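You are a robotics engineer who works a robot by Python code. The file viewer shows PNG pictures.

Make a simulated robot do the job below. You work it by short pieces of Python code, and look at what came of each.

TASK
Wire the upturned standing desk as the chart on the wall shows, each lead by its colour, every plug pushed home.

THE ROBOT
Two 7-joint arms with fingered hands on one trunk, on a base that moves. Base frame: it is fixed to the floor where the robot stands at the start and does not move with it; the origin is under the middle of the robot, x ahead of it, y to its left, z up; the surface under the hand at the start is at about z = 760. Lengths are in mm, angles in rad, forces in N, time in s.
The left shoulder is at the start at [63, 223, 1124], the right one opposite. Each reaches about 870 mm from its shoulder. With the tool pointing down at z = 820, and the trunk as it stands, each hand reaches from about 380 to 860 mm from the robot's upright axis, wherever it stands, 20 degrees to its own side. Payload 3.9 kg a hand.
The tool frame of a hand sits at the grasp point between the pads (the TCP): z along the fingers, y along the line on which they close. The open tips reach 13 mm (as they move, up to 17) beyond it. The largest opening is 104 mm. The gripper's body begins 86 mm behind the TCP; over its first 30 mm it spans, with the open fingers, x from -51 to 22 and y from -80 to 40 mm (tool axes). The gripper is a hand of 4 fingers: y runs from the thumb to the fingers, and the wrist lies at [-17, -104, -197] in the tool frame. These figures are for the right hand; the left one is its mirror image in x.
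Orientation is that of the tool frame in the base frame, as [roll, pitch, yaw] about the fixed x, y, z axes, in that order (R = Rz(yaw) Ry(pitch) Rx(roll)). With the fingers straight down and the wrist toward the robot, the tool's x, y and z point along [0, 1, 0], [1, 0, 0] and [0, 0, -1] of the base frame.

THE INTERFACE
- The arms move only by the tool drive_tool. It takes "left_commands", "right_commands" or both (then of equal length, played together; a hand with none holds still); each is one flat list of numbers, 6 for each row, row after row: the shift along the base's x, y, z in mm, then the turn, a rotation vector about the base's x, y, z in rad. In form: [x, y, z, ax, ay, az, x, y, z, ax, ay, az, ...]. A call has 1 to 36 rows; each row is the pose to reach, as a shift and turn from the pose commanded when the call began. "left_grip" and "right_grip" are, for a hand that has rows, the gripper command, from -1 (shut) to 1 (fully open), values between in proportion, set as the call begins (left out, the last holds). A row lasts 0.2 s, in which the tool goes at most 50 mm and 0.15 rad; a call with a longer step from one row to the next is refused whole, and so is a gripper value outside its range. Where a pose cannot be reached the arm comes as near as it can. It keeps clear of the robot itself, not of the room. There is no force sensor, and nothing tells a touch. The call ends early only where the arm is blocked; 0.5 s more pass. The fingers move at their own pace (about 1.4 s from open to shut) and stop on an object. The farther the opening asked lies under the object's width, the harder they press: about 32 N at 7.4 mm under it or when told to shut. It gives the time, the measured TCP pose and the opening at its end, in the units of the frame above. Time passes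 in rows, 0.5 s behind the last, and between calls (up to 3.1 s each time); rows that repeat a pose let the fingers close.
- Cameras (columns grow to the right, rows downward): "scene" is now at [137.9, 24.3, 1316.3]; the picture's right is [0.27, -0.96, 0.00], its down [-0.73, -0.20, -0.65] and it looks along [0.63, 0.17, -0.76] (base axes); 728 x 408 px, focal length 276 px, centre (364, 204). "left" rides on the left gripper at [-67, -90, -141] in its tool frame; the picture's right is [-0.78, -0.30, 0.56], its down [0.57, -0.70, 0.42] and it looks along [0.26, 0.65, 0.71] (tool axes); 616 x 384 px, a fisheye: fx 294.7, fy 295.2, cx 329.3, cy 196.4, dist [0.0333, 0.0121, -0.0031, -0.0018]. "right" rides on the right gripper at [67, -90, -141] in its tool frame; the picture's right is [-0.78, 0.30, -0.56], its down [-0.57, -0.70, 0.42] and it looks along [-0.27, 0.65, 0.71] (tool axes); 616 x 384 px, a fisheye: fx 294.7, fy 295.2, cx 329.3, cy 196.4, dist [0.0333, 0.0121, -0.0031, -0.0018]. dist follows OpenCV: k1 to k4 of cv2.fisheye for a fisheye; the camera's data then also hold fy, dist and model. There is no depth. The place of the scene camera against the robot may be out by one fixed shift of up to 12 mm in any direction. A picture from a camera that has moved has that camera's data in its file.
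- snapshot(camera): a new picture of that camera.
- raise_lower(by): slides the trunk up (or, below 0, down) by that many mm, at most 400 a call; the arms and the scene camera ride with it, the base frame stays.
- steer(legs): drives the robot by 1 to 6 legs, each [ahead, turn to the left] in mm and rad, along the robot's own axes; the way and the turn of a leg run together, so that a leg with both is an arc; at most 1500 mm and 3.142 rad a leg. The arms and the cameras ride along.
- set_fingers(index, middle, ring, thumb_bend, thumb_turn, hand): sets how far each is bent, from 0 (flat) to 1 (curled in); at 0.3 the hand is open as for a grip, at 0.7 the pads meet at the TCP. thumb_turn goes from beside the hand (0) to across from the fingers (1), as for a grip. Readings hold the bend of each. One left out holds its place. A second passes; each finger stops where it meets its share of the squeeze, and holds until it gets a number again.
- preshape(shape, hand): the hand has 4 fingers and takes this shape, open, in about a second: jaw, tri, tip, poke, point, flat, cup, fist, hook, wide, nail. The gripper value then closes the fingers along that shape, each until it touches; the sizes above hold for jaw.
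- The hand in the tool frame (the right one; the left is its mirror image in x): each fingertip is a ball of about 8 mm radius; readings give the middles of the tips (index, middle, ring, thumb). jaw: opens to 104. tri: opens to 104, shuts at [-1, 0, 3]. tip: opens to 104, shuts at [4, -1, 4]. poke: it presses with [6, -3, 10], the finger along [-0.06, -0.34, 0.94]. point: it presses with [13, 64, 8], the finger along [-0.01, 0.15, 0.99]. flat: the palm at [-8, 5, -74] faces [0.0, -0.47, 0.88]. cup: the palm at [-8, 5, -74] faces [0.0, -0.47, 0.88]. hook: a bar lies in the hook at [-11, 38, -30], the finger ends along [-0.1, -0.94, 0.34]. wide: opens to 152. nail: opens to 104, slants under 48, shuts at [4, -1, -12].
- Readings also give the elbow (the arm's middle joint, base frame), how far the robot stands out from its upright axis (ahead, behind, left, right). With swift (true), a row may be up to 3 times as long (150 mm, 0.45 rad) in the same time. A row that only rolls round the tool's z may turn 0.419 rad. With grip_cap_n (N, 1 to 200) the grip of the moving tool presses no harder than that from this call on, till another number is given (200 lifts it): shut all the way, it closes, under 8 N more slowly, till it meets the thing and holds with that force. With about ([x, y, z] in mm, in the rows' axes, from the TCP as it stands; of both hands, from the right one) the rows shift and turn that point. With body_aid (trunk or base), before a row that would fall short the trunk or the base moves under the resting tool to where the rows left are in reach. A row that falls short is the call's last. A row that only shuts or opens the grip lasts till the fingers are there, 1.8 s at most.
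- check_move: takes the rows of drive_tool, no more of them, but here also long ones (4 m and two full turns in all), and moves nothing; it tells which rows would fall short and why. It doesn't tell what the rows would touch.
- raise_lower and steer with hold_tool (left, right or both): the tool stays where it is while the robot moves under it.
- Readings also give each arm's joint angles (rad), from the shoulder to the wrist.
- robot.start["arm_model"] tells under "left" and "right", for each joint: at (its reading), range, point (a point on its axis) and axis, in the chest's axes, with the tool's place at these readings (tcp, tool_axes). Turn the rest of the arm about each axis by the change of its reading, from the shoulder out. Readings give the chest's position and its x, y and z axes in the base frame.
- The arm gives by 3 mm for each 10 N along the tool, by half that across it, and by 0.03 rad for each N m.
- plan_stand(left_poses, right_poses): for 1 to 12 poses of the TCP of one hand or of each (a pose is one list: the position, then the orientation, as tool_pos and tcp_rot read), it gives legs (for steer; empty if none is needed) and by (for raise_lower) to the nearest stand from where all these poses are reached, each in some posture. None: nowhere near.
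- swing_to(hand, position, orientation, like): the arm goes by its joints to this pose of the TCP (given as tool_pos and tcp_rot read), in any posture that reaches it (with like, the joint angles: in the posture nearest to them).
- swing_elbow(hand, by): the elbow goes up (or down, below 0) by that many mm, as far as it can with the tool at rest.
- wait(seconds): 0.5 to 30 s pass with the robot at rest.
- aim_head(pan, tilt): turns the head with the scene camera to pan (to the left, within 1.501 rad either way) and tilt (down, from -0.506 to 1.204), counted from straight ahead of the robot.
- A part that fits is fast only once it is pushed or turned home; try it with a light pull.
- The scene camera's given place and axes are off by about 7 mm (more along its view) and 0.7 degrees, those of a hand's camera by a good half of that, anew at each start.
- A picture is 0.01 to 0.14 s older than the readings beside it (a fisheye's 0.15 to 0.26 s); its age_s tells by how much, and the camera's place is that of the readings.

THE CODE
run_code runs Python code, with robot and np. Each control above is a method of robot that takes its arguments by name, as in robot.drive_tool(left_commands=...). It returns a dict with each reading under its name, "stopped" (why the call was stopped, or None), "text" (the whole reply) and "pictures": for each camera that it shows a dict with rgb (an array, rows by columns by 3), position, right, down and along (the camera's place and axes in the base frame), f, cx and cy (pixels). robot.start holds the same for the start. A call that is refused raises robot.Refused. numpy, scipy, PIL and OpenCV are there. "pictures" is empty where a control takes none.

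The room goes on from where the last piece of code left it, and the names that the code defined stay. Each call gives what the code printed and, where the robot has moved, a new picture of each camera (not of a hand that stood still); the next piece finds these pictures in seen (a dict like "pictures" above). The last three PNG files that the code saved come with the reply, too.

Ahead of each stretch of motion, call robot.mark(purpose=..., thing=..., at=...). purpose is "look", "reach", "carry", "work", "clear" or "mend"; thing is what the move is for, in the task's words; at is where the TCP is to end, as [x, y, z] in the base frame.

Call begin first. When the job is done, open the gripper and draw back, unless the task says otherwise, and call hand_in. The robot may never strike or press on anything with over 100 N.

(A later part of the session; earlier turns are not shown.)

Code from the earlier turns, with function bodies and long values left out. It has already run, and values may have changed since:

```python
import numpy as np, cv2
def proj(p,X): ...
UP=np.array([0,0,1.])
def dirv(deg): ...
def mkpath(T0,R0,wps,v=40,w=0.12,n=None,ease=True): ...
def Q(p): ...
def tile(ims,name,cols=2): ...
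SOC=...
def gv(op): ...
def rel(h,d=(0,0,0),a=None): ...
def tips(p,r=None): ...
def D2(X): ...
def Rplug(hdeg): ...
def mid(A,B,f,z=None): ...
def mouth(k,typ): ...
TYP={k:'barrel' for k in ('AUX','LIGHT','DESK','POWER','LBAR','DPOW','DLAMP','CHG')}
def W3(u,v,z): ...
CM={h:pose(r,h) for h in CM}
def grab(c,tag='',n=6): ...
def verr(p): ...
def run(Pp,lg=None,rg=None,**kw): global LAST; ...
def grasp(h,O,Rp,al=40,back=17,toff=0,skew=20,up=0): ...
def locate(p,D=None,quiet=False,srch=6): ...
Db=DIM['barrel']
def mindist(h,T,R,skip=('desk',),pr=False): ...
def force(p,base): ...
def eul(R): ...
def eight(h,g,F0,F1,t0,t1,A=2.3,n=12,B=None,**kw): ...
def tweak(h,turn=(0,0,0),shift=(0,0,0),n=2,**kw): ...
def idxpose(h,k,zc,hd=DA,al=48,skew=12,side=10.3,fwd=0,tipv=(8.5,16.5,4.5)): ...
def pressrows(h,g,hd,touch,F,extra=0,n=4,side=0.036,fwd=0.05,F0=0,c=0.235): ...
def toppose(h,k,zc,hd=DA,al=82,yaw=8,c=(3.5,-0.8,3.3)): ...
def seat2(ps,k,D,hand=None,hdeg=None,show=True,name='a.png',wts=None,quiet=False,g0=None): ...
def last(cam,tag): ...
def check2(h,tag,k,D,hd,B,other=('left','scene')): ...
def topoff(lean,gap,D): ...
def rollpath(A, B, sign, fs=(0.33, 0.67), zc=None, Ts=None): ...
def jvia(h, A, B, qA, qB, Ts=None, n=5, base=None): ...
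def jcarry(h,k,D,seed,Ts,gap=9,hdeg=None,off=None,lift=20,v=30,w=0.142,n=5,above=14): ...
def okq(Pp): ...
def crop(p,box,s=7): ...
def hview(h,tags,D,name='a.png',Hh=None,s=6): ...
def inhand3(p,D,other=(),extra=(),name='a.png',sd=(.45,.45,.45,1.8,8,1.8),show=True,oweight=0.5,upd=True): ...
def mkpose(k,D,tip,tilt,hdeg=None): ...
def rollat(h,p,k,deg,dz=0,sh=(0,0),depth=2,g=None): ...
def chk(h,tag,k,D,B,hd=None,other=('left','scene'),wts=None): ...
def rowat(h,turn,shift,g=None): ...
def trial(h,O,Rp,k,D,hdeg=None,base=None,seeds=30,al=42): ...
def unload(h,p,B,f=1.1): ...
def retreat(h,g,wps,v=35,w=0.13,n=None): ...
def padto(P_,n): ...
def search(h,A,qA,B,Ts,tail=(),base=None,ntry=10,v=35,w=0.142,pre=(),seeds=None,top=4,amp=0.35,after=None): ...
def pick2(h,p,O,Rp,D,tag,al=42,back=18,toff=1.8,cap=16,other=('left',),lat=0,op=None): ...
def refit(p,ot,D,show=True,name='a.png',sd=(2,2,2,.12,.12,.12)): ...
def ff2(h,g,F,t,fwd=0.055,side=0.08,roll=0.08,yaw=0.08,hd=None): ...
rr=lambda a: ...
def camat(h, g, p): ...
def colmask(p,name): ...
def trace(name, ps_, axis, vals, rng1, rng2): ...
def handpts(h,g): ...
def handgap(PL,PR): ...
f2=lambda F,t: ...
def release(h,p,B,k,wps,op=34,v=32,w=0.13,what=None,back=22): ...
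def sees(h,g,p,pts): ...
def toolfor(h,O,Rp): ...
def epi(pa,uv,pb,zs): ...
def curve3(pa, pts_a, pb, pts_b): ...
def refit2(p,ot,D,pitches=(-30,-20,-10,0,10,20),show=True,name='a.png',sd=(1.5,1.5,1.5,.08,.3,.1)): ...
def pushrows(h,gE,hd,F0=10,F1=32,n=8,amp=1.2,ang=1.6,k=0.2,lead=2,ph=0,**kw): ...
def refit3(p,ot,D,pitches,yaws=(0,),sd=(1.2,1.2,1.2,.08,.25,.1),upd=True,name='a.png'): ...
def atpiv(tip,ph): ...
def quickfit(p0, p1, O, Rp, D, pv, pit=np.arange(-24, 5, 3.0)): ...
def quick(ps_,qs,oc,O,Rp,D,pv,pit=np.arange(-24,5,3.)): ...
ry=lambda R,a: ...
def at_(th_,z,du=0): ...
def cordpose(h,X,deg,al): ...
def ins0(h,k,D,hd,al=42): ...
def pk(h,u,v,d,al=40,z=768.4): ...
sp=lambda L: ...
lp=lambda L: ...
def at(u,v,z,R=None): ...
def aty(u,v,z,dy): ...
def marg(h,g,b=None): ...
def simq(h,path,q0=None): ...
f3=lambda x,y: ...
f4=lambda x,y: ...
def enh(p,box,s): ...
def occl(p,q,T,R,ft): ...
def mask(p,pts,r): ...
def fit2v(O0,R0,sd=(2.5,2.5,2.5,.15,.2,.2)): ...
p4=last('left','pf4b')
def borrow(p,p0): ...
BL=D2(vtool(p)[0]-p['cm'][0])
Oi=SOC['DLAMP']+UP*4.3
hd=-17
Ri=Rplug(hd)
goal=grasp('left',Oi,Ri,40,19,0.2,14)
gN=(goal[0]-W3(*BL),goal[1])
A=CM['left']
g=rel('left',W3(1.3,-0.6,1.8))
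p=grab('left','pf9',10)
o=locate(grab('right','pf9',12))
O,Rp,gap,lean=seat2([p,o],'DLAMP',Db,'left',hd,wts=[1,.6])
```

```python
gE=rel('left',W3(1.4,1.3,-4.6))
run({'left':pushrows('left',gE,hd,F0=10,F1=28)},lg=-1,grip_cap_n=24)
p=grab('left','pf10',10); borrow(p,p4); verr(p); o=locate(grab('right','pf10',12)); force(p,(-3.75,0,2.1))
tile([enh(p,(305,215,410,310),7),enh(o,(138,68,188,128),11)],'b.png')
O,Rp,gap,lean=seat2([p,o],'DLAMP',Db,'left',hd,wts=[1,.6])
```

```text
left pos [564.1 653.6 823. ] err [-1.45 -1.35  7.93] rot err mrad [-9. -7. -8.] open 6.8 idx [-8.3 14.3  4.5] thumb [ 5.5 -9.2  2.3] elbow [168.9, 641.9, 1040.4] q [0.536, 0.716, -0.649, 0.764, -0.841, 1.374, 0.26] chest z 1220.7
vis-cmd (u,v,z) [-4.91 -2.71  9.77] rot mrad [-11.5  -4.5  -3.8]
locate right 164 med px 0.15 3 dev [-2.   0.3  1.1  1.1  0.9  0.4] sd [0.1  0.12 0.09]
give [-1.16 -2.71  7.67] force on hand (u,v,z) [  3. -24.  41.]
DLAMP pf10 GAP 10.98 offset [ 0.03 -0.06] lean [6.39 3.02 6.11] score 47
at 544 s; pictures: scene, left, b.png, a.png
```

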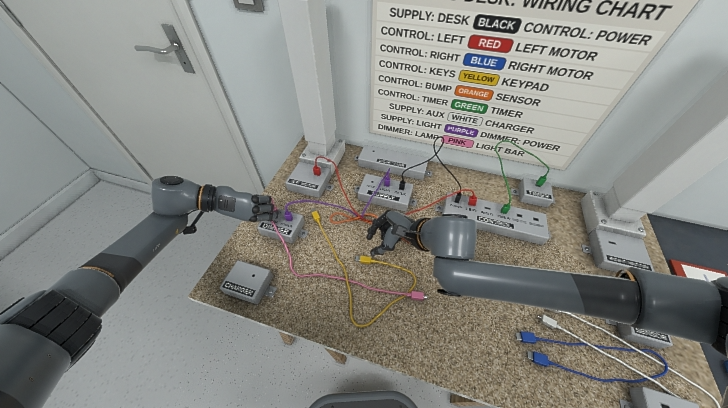

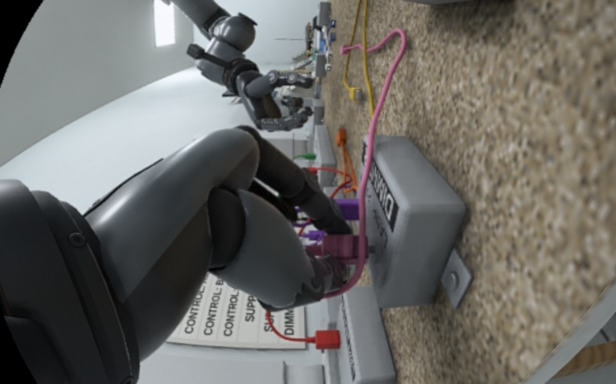

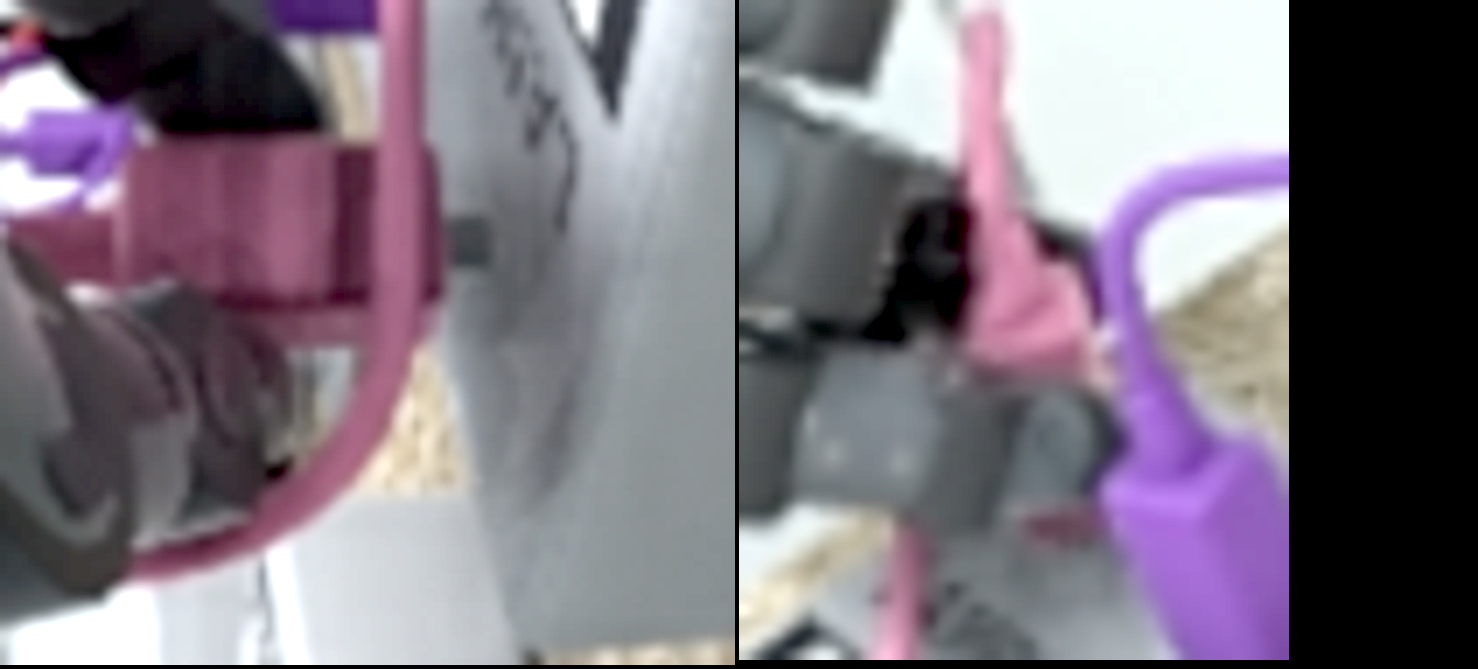

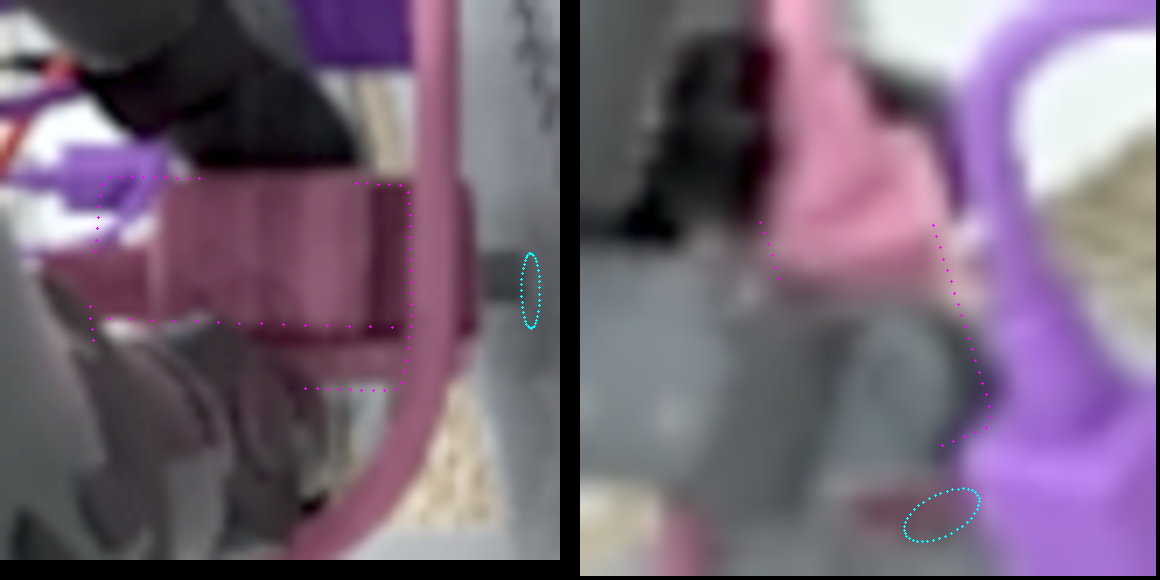

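```python
def overlay(p,box,s,polys,g=.7):
    im=enh(p,box,s).copy(); q=Q(p)
    for P_,c in polys:
        for X in P_:
            u=(proj(q,X)+.5-box[:2])*s; cv2.circle(im,(int(round(u[0])),int(round(u[1]))),1,c,-1)
    return im
def edges(O,Rp,D,n=14):
    out=[]; L,W,T=D['L'],D['W']/2,D['T']/2
    for y in (-W,W):
        for z in (-T,T): out+=[O+Rp@[-L*f,y,z] for f in np.linspace(0,1,n)]
    return out
pol=[(edges(SOC['DPOW']+UP*.4,Rplug(22),Db),(0,255,255)),(edges(SOC['DLAMP']+UP*4.5,Rplug(hd),Db),(255,255,0)),(mouth('DLAMP',TYP['DLAMP']),(0,255,255))]
tile([overlay(p,np.array((300,185,420,300)),7,pol),overlay(o,np.array((140,68,200,138)),11,pol)],'a.png')
```

```text
at 544 s; pictures: a.png
```

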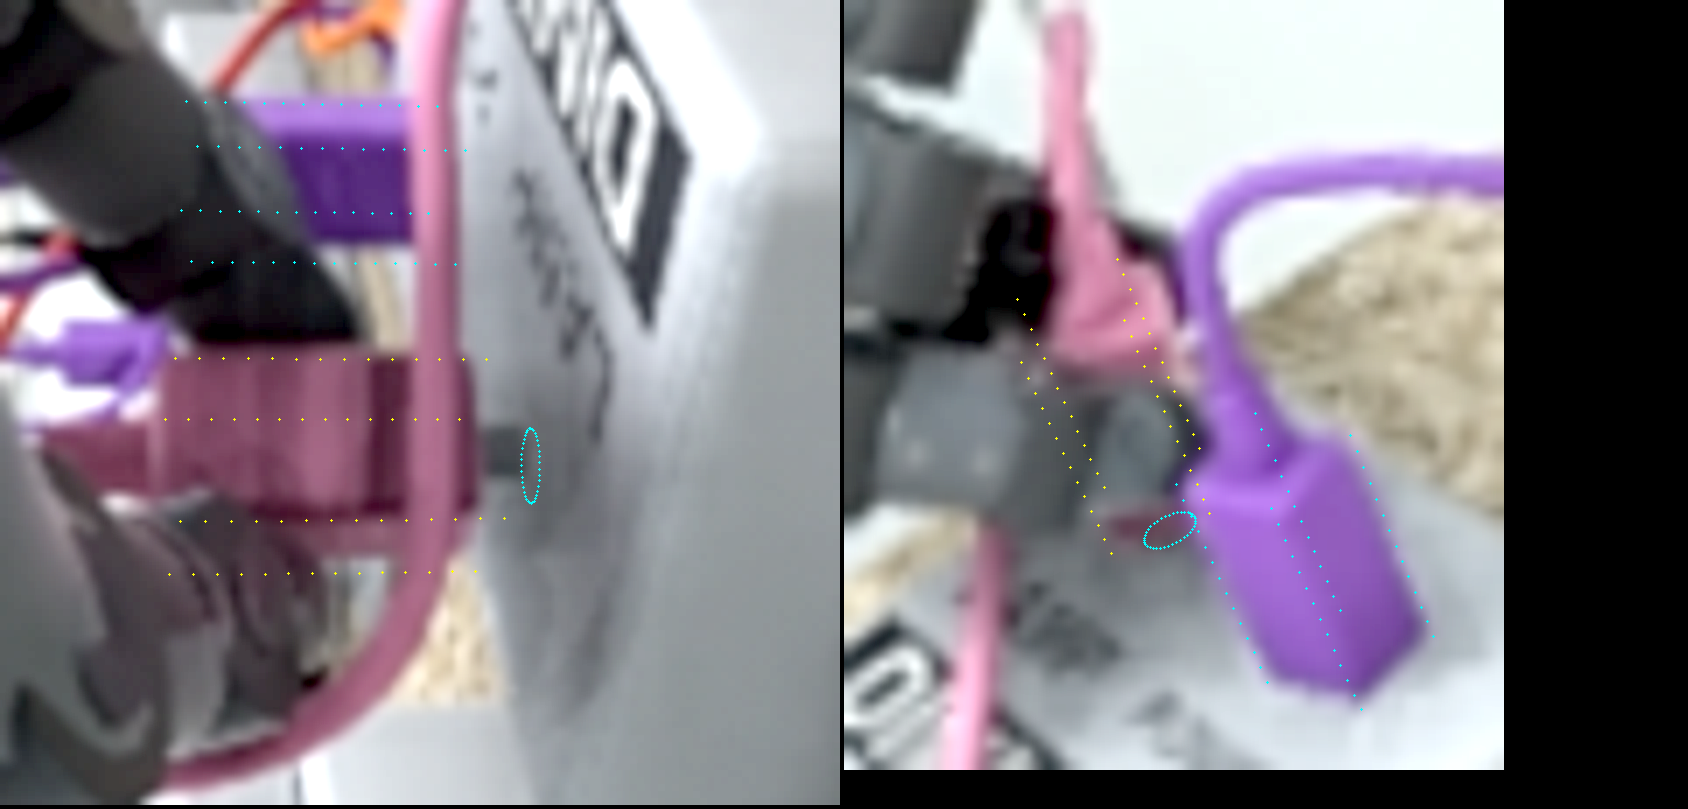

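```python
gE=(gE[0]+W3(-2.2,2.4,-0.6),gE[1])
run({'left':pushrows('left',gE,hd,F0=8,F1=28,amp=1.4,n=8)})
p=grab('left','pf11',10); borrow(p,p4); verr(p); o=locate(grab('right','pf11',12)); force(p,(-3.75,0,2.1))
pol=[(edges(SOC['DPOW']+UP*.4,Rplug(22),Db),(0,255,255)),(edges(SOC['DLAMP']+UP*.4,Rplug(hd),Db),(255,255,0)),(mouth('DLAMP',TYP['DLAMP']),(0,255,255))]
tile([overlay(p,np.array((300,185,420,300)),7,pol),overlay(o,np.array((140,68,200,138)),11,pol)],'a.png')
```

```text
left pos [562.6 653.9 820.4] err [-0.47 -3.15  5.93] rot err mrad [-8. -8. -6.] open 6.3 idx [-8.3 14.3  4.5] thumb [ 5.5 -9.2  2.3] elbow [168.4, 639.2, 1042.8] q [0.532, 0.719, -0.649, 0.768, -0.838, 1.372, 0.253] chest z 1220.7
vis-cmd (u,v,z) [-3.43 -3.78  9.16] rot mrad [-10.4  -7.2  -2.3]
locate right 165 med px 0.14 3 dev [-1.4  0.3  0.7  0.9  1.3  0.3] sd [0.1  0.12 0.09]
give [ 0.32 -3.78  7.06] force on hand (u,v,z) [  9. -29.  41.]
at 547 s; pictures: scene, a.png
```

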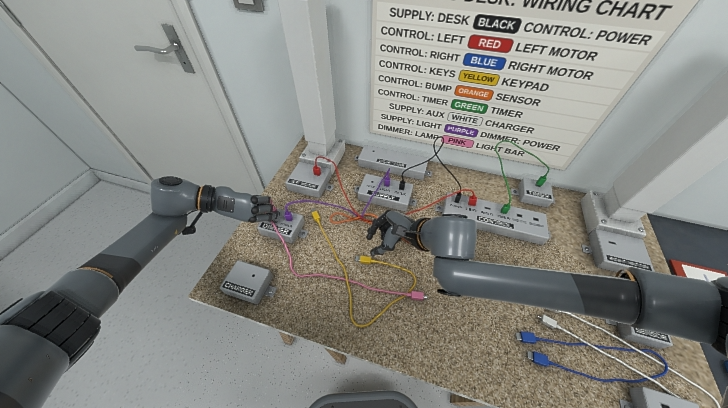

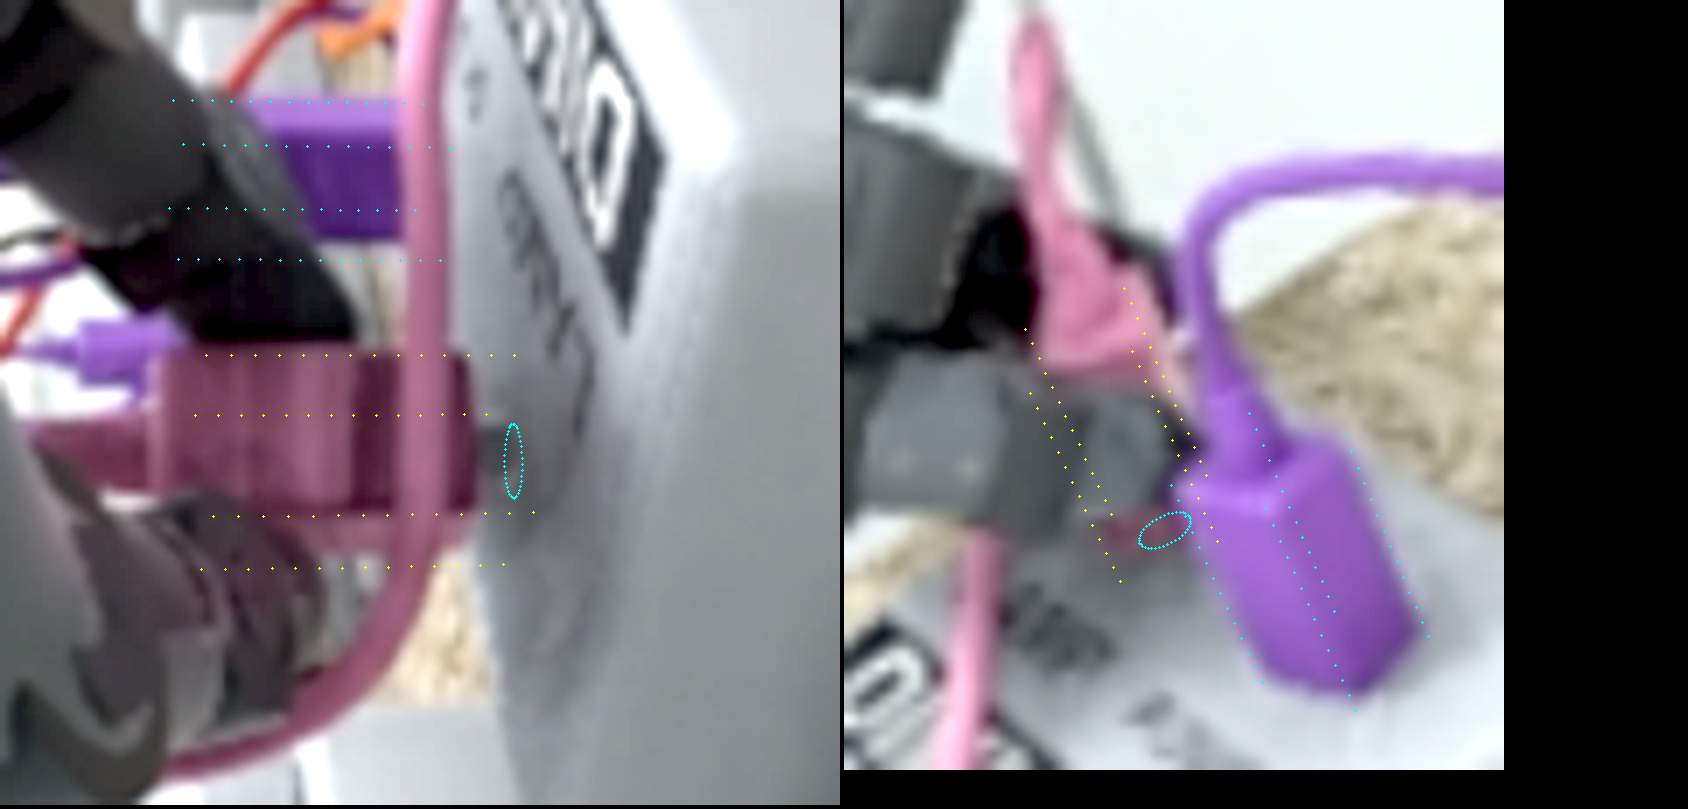

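```python
gE=(gE[0]+W3(-1.6,0.3,-1.6),gE[1])
run({'left':pushrows('left',gE,hd,F0=14,F1=31,amp=1.6,ang=2.0,n=8,lead=1)},lg=-1,grip_cap_n=28)
p=grab('left','pf12',10); borrow(p,p4); verr(p); o=locate(grab('right','pf12',12)); force(p,(-3.75,0,2.1))
tile([overlay(p,np.array((300,185,420,300)),7,pol),overlay(o,np.array((140,68,200,138)),11,pol)],'a.png')
```

```text
left pos [561.5 653.1 817.4] err [-0.18 -4.25  5.13] rot err mrad [-13. -11.  -9.] open 5.6 idx [-8.3 14.3  4.5] thumb [ 5.8 -6.7  0.9] elbow [164.9, 637.0, 1040.0] q [0.529, 0.716, -0.653, 0.757, -0.831, 1.377, 0.244] chest z 1220.7
vis-cmd (u,v,z) [-2.61 -5.03  7.97] rot mrad [-12.   -9.9  -6.8]
locate right 162 med px 0.15 3 dev [-1.9  0.6  1.   0.8  1.1  0.6] sd [0.1  0.12 0.1 ]
give [ 1.14 -5.03  5.87] force on hand (u,v,z) [ 10. -35.  37.]
at 549 s; pictures: scene, a.png
```

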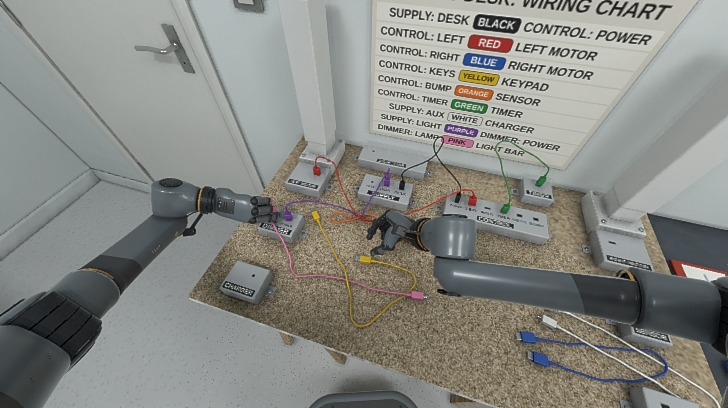

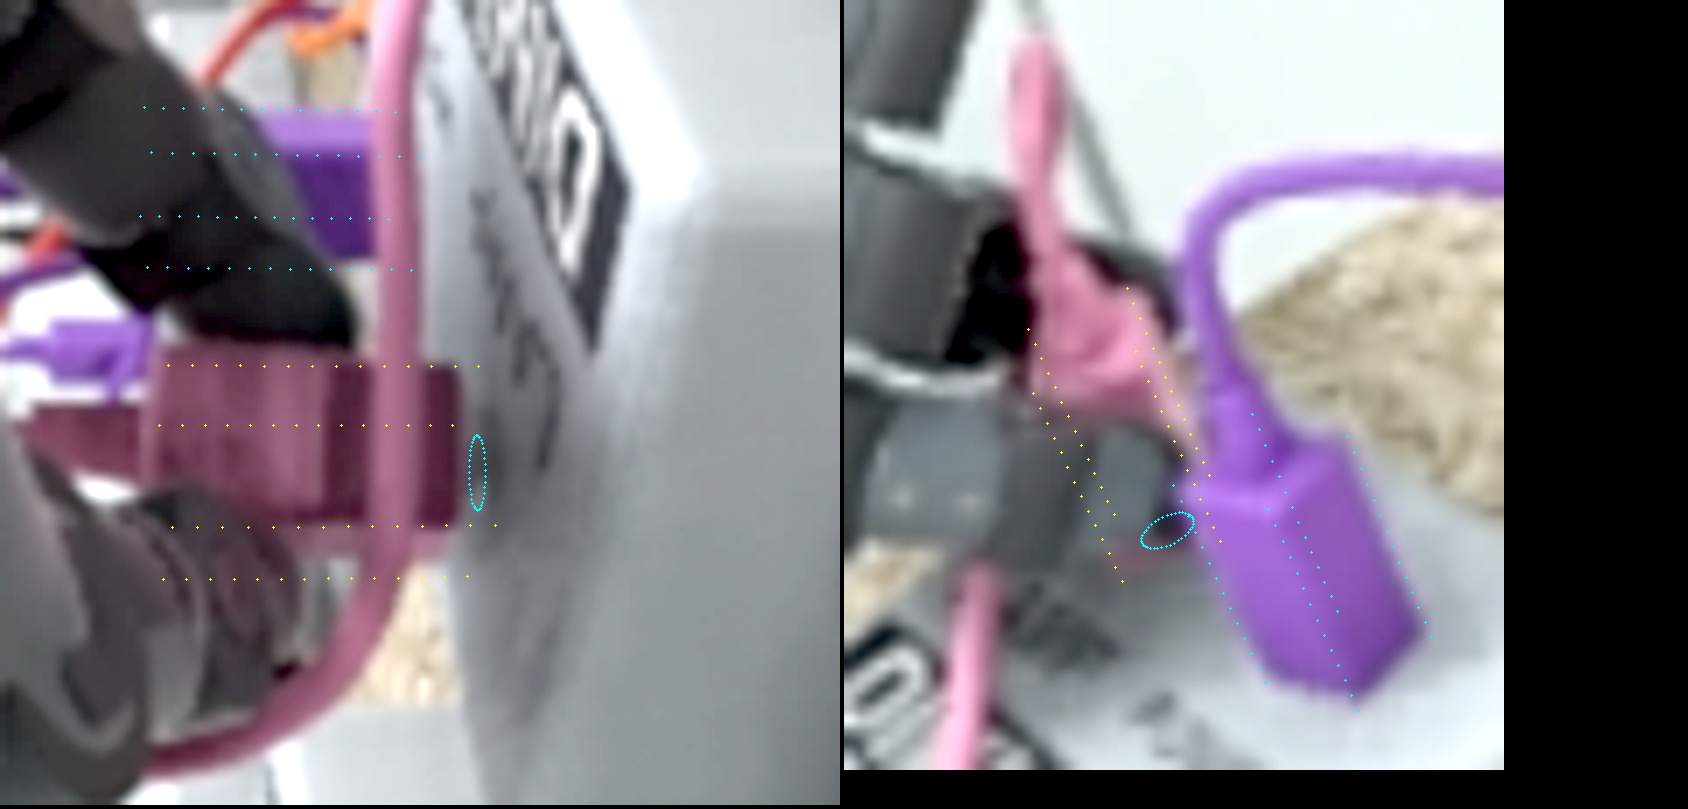

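```python
gU=unload('left',p,(-3.75,0,2.1),0.9)
run({'left':[mid(CM['left'],gU,.6),gU]}); run({'left':[gU,gU]},lg=gv(22))
p=grab('left','pf13',10); borrow(p,p4); verr(p); o=locate(grab('right','pf13',12))
tile([overlay(p,np.array((300,185,420,300)),7,pol),overlay(o,np.array((140,68,200,138)),11,pol)],'a.png')
```

```text
left pos [562.  651.9 818.8] err [-1.27 -1.09  1.24] rot err mrad [-9. -3.  1.] open 5.2 idx [-8.3 14.3  4.5] thumb [ 5.9 -8.   0.8] elbow [161.9, 639.2, 1040.0] q [0.518, 0.726, -0.649, 0.792, -0.836, 1.356, 0.269] chest z 1220.9
left pos [564.1 654.1 818.7] err [0.83 1.11 1.14] rot err mrad [-3. -6. -0.] open 26.4 idx [-8.4 18.9  3.9] thumb [ -0.2 -22.2   3. ] elbow [164.4, 638.4, 1035.9] q [0.518, 0.726, -0.648, 0.792, -0.838, 1.349, 0.264] chest z 1219.5
vis-cmd (u,v,z) [-2.86  0.03  4.21] rot mrad [-4.1 -5.4  1.9]
locate right 164 med px 0.16 3 dev [-0.5 -0.1  0.2 -0.4  1.8 -0.3] sd [0.1  0.12 0.09]
at 551 s; pictures: scene, left, a.png
```

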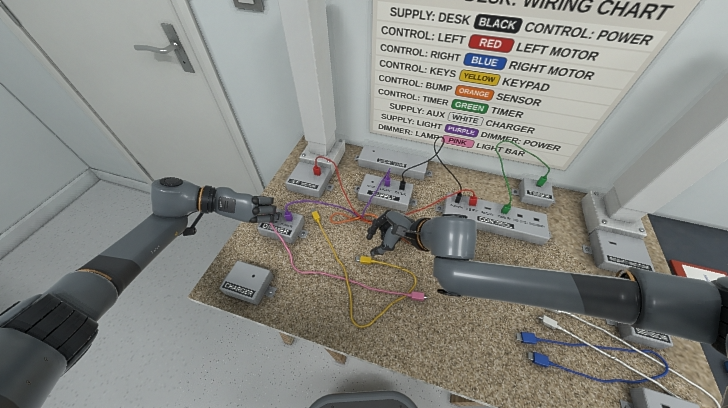

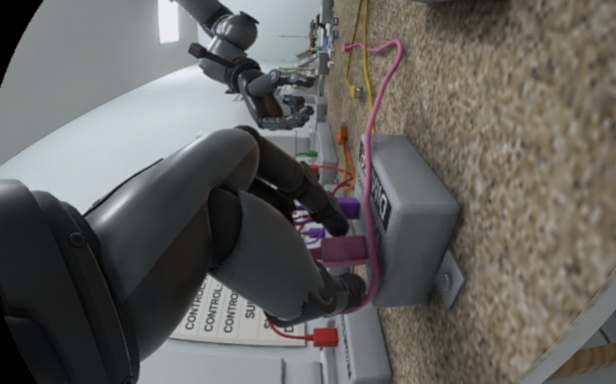

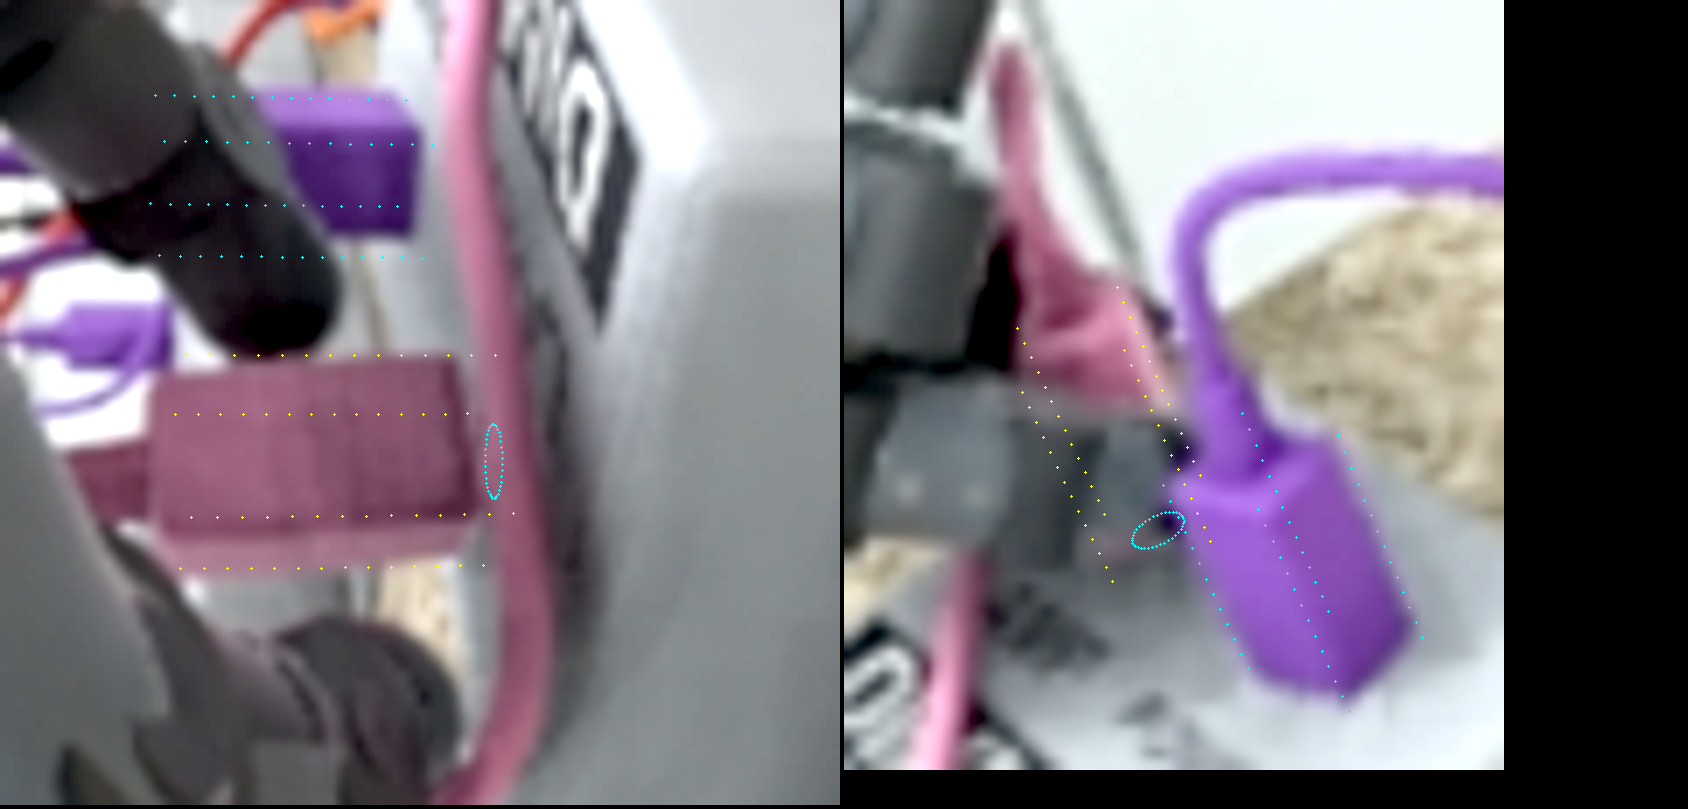

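```python
a_=D2(dirv(hd)); g=rowat('left',(-5*a_[0],-5*a_[1],0),(-0.8,0.3,1.5))
run({'left':[g,g]},lg=-1,grip_cap_n=10); run({'left':[g]},lg=-1,grip_cap_n=26)
p=grab('left','pf14',10); borrow(p,p4); verr(p); o=locate(grab('right','pf14',12))
tile([overlay(p,np.array((300,185,420,300)),7,pol),overlay(o,np.array((140,68,200,138)),11,pol)],'a.png')
print([(D2(t)-D2(SOC['DLAMP'])).round(1) for t in tips(p,p['r'])[::3]])
```

```text
left pos [563.1 653.4 821.1] err [ 0.52 -0.25  2.05] rot err mrad [-3. -5.  1.] open 12.4 idx [-8.  13.5  3.5] thumb [ -0.6 -14.6   3.7] elbow [179.0, 635.4, 1041.9] q [0.557, 0.689, -0.658, 0.688, -0.798, 1.429, 0.279] chest z 1219.5
left pos [561.8 653.  819.2] err [-0.78 -0.65  0.15] rot err mrad [-4. -2.  0.] open 8.4 idx [-7.5 12.   3.7] thumb [  2.8 -11.7   1.8] elbow [175.1, 635.3, 1041.4] q [0.555, 0.688, -0.658, 0.689, -0.798, 1.429, 0.281] chest z 1219.5
vis-cmd (u,v,z) [-3.1  -1.85  3.59] rot mrad [-5.7 -2.   3.6]
locate right 163 med px 0.16 3 dev [-0.7 -0.1  0.2 -0.4  1.8 -0.1] sd [0.1  0.12 0.1 ]
[array([ -5.3, -11.9,  20.7]), array([ 6. , 11.4, 21.2])]
at 553 s; pictures: scene, left, a.png
```

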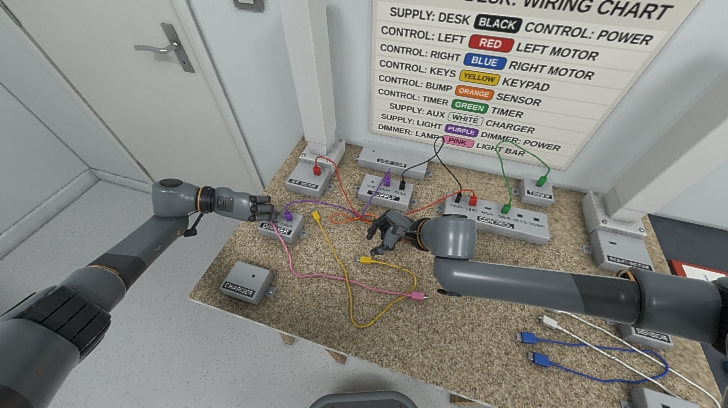

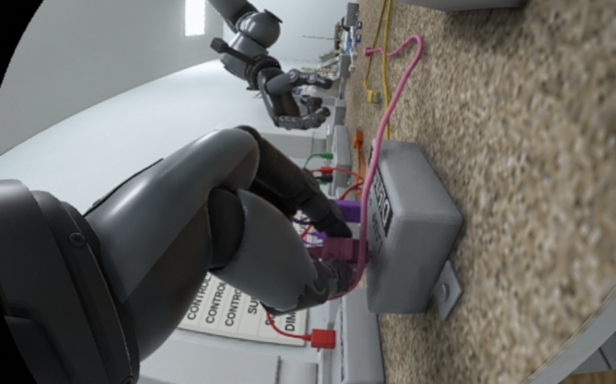

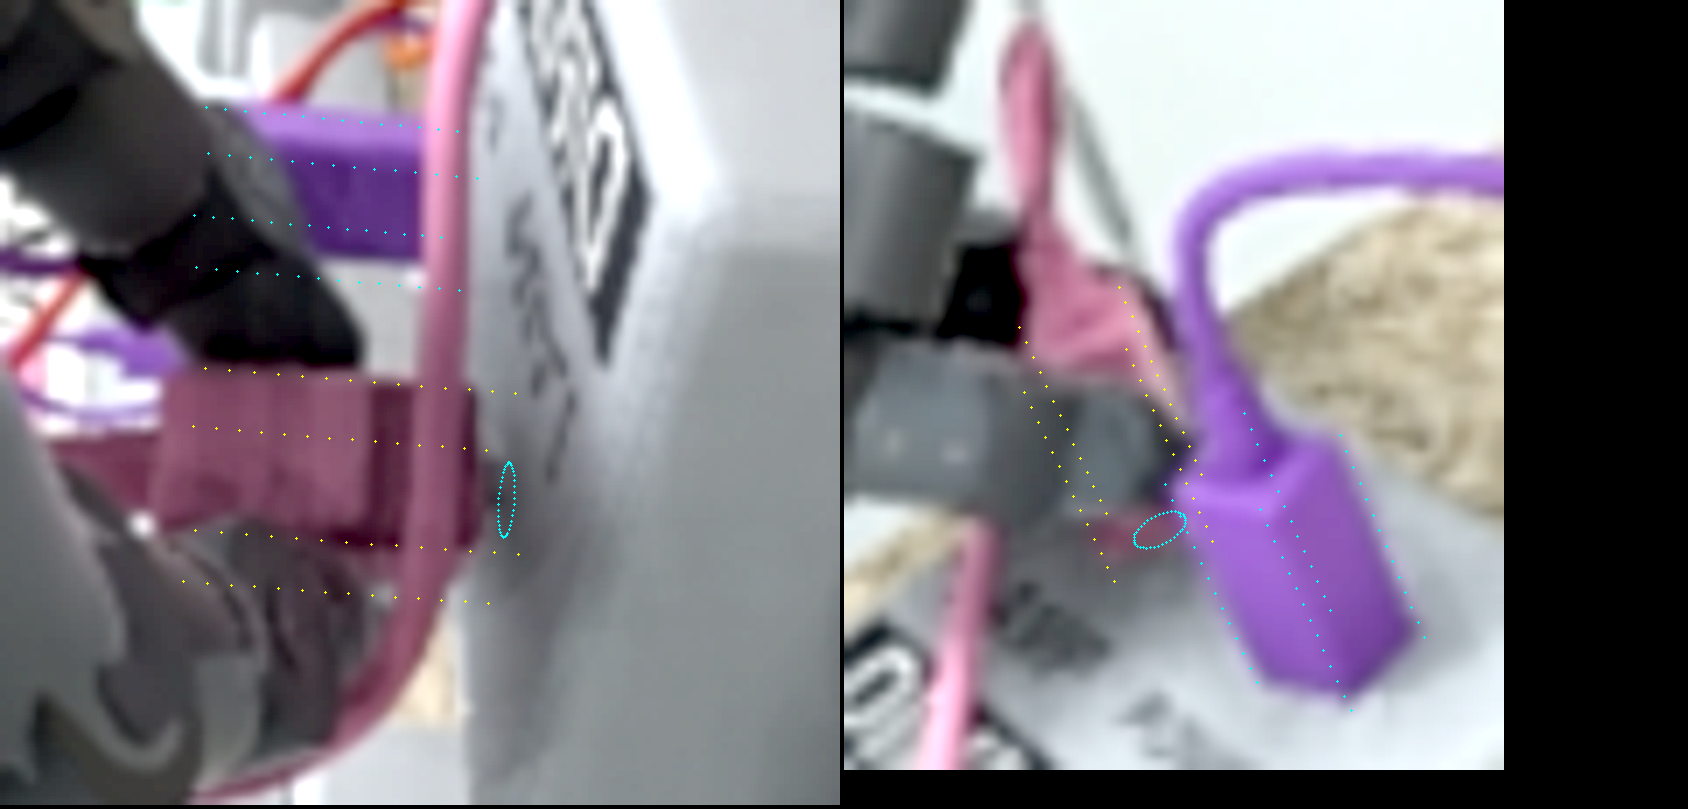

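```python
gE=rel('left',W3(-1.2,-0.3,-4.2))
run({'left':pushrows('left',gE,hd,F0=14,F1=31,amp=1.4,ang=1.8,n=8,lead=2)},lg=-1,grip_cap_n=28)
p=grab('left','pf15',10); borrow(p,p4); verr(p); o=locate(grab('right','pf15',12)); force(p,(-3.1,-1.2,3.3))
tile([overlay(p,np.array((300,185,420,300)),7,pol),overlay(o,np.array((140,68,200,138)),11,pol)],'a.png')
```

```text
left pos [562.  652.1 813.7] err [-1.83 -3.21  5.07] rot err mrad [-7. -6. -1.] open 6.9 idx [-7.1 12.7  5.2] thumb [ 5.3 -9.1  1.3] elbow [179.5, 631.4, 1036.3] q [0.552, 0.665, -0.653, 0.649, -0.768, 1.429, 0.288] chest z 1220.0
vis-cmd (u,v,z) [-3.92 -3.53  8.35] rot mrad [-8.2 -4.7  0.2]
locate right 160 med px 0.15 3 dev [-1.6  0.6  0.4  0.1  1.9  0.6] sd [0.1  0.12 0.1 ]
give [-0.82 -2.33  5.05] force on hand (u,v,z) [  1. -19.  28.]
at 556 s; pictures: scene, left, a.png
```

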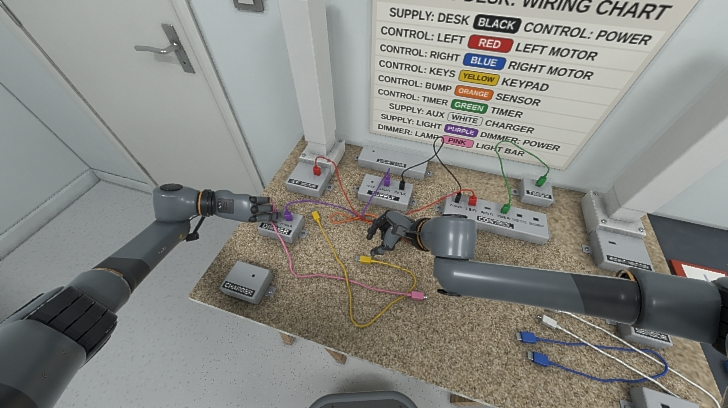

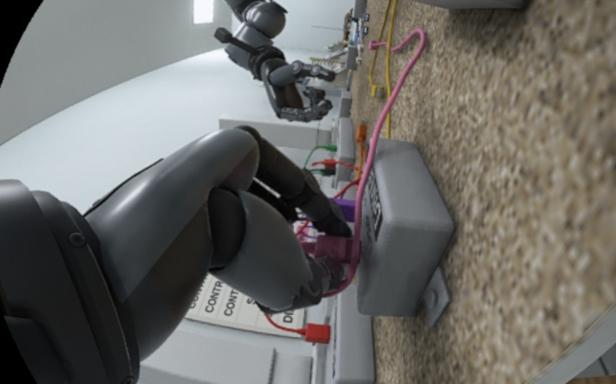

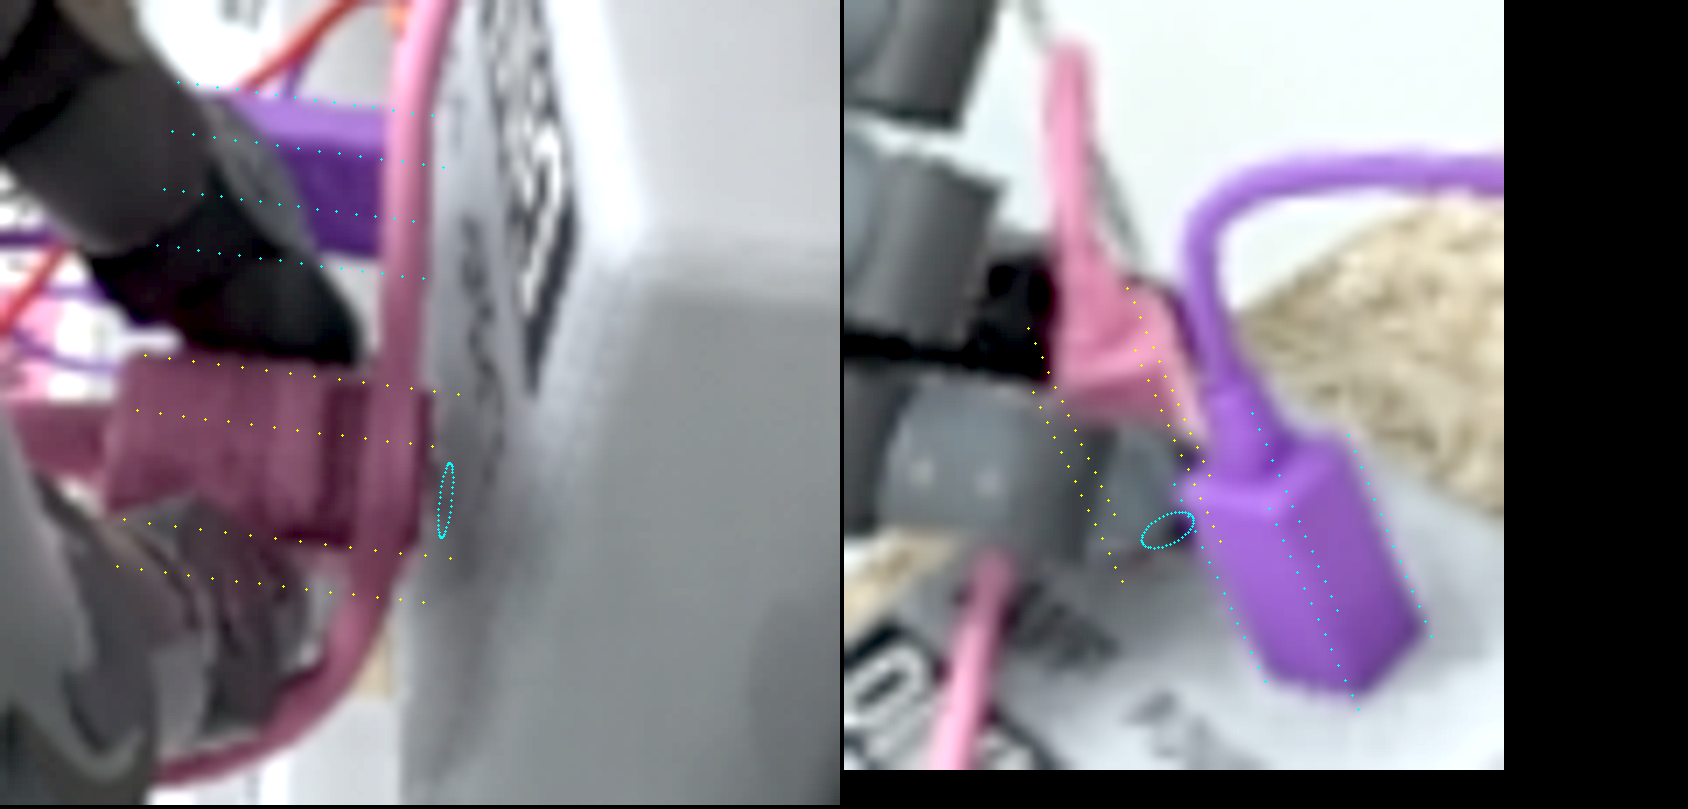

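```python
gE=(gE[0]+W3(-2.4,1.5,-1.0),gE[1])
run({'left':pushrows('left',gE,hd,F0=20,F1=32,amp=1.6,ang=1.8,n=8,lead=1,ph=np.pi)})
p=grab('left','pf16',10); borrow(p,p4); verr(p); o=locate(grab('right','pf16',12)); force(p,(-3.1,-1.2,3.3))
tile([overlay(p,np.array((300,185,420,300)),7,pol),overlay(o,np.array((140,68,200,138)),11,pol)],'a.png')
```

```text
left pos [561.8 654.9 813.5] err [ 0.46 -1.66  6.07] rot err mrad [-11.  -5.  -4.] open 6.4 idx [-7.1 12.7  5.2] thumb [ 6.5 -7.9  0.9] elbow [181.8, 630.2, 1034.1] q [0.553, 0.663, -0.654, 0.641, -0.763, 1.436, 0.284] chest z 1220.0
vis-cmd (u,v,z) [-2.55 -2.45  9.08] rot mrad [-12.6  -3.7  -0.8]
locate right 163 med px 0.15 3 dev [-1.4  0.6  0.3 -0.1  2.2  0.3] sd [0.1  0.12 0.09]
give [ 0.55 -1.25  5.78] force on hand (u,v,z) [ 10. -12.  33.]
at 558 s; pictures: scene, a.png
```

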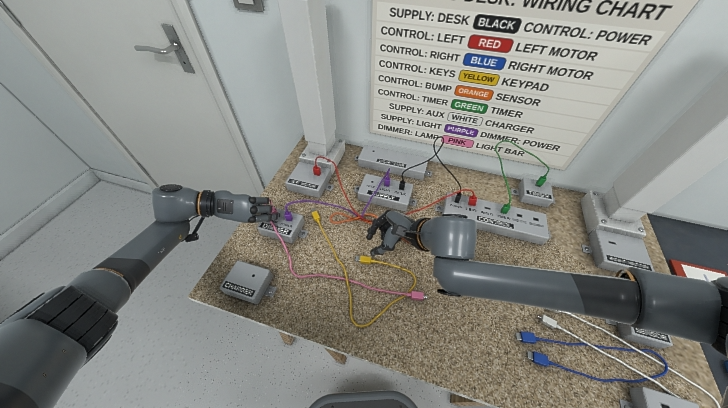

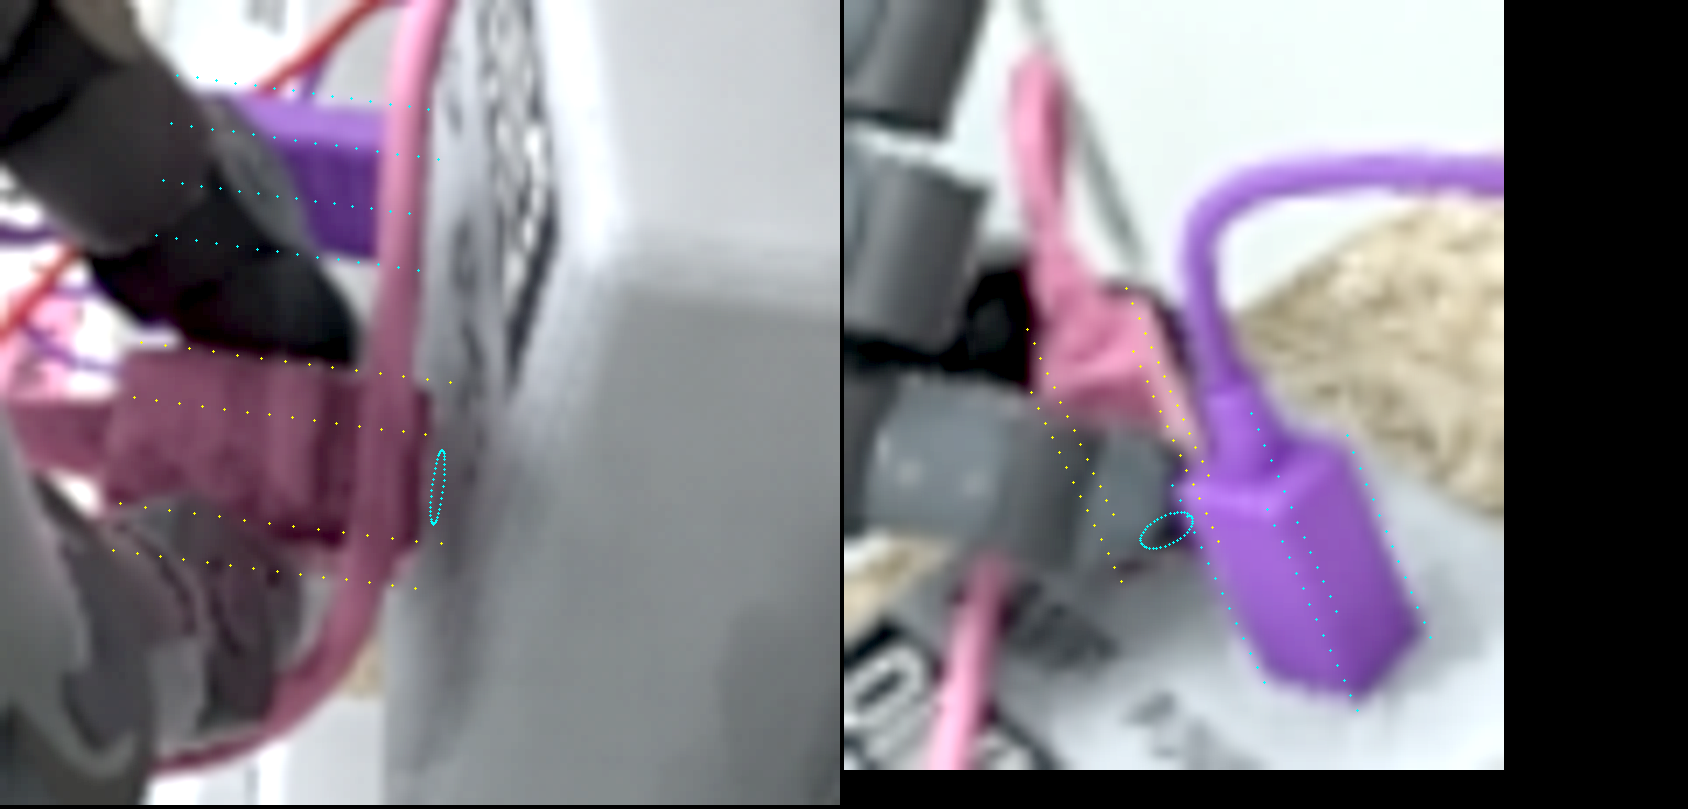

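```python
gE=(gE[0]+W3(-0.3,0.2,-1.0),gE[1])
run({'left':pushrows('left',gE,hd,F0=32,F1=33,amp=1.1,ang=1.4,n=4,lead=1,ph=0)})
p=grab('left','pf17',10); borrow(p,p4); verr(p); o=locate(grab('right','pf17',12)); force(p,(-3.1,-1.2,3.3))
ims=[overlay(p,np.array((300,185,420,300)),6,pol),overlay(o,np.array((140,68,200,138)),10,pol)]
gU=unload('left',p,(-3.1,-1.2,3.3),0.7)
run({'left':[gU]}); run({'left':[gU,gU]},lg=gv(24))
p=grab('left','pf18',10); borrow(p,p4); verr(p); o=locate(grab('right','pf18',12))
tile(ims+[overlay(p,np.array((300,185,420,300)),6,pol),overlay(o,np.array((140,68,200,138)),10,pol)],'a.png')
```

```text
left pos [561.5 655.1 813.1] err [ 0.41 -1.69  6.87] rot err mrad [-12.  -5.  -7.] open 6.4 idx [-7.1 12.7  5.2] thumb [ 6.5 -7.9  0.9] elbow [180.1, 627.9, 1034.6] q [0.557, 0.661, -0.658, 0.632, -0.761, 1.442, 0.281] chest z 1220.0
vis-cmd (u,v,z) [-3.17 -2.71  9.14] rot mrad [-11.7  -2.1  -5.1]
locate right 165 med px 0.15 3 dev [-1.9  0.6  0.5  0.1  1.9  0.7] sd [0.1  0.12 0.09]
give [-0.07 -1.51  5.84] force on hand (u,v,z) [  6. -14.  32.]
left pos [561.5 654.9 813.5] err [ 0.32 -0.83  3.19] rot err mrad [-11.   0.  -7.] open 6.2 idx [-7.1 12.7  5.2] thumb [ 6.5 -7.9  0.9] elbow [179.5, 627.5, 1037.4] q [0.552, 0.667, -0.656, 0.649, -0.764, 1.433, 0.291] chest z 1220.6
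left pos [562.7 654.9 815. ] err [ 1.52 -0.83  4.69] rot err mrad [  1. -11.  -5.] open 28.9 idx [-9.2 19.9  3.9] thumb [ -0.1 -20.9   1.9] elbow [178.4, 632.2, 1036.2] q [0.552, 0.67, -0.654, 0.658, -0.766, 1.426, 0.286] chest z 1220.7
vis-cmd (u,v,z) [-0.23 -2.17  7.65] rot mrad [-2.4 -9.8 -5.3]
locate right 164 med px 0.15 3 dev [-1.1  0.7  0.3 -0.1  2.4  0.4] sd [0.1  0.12 0.09]
at 561 s; pictures: scene, left, a.png
```

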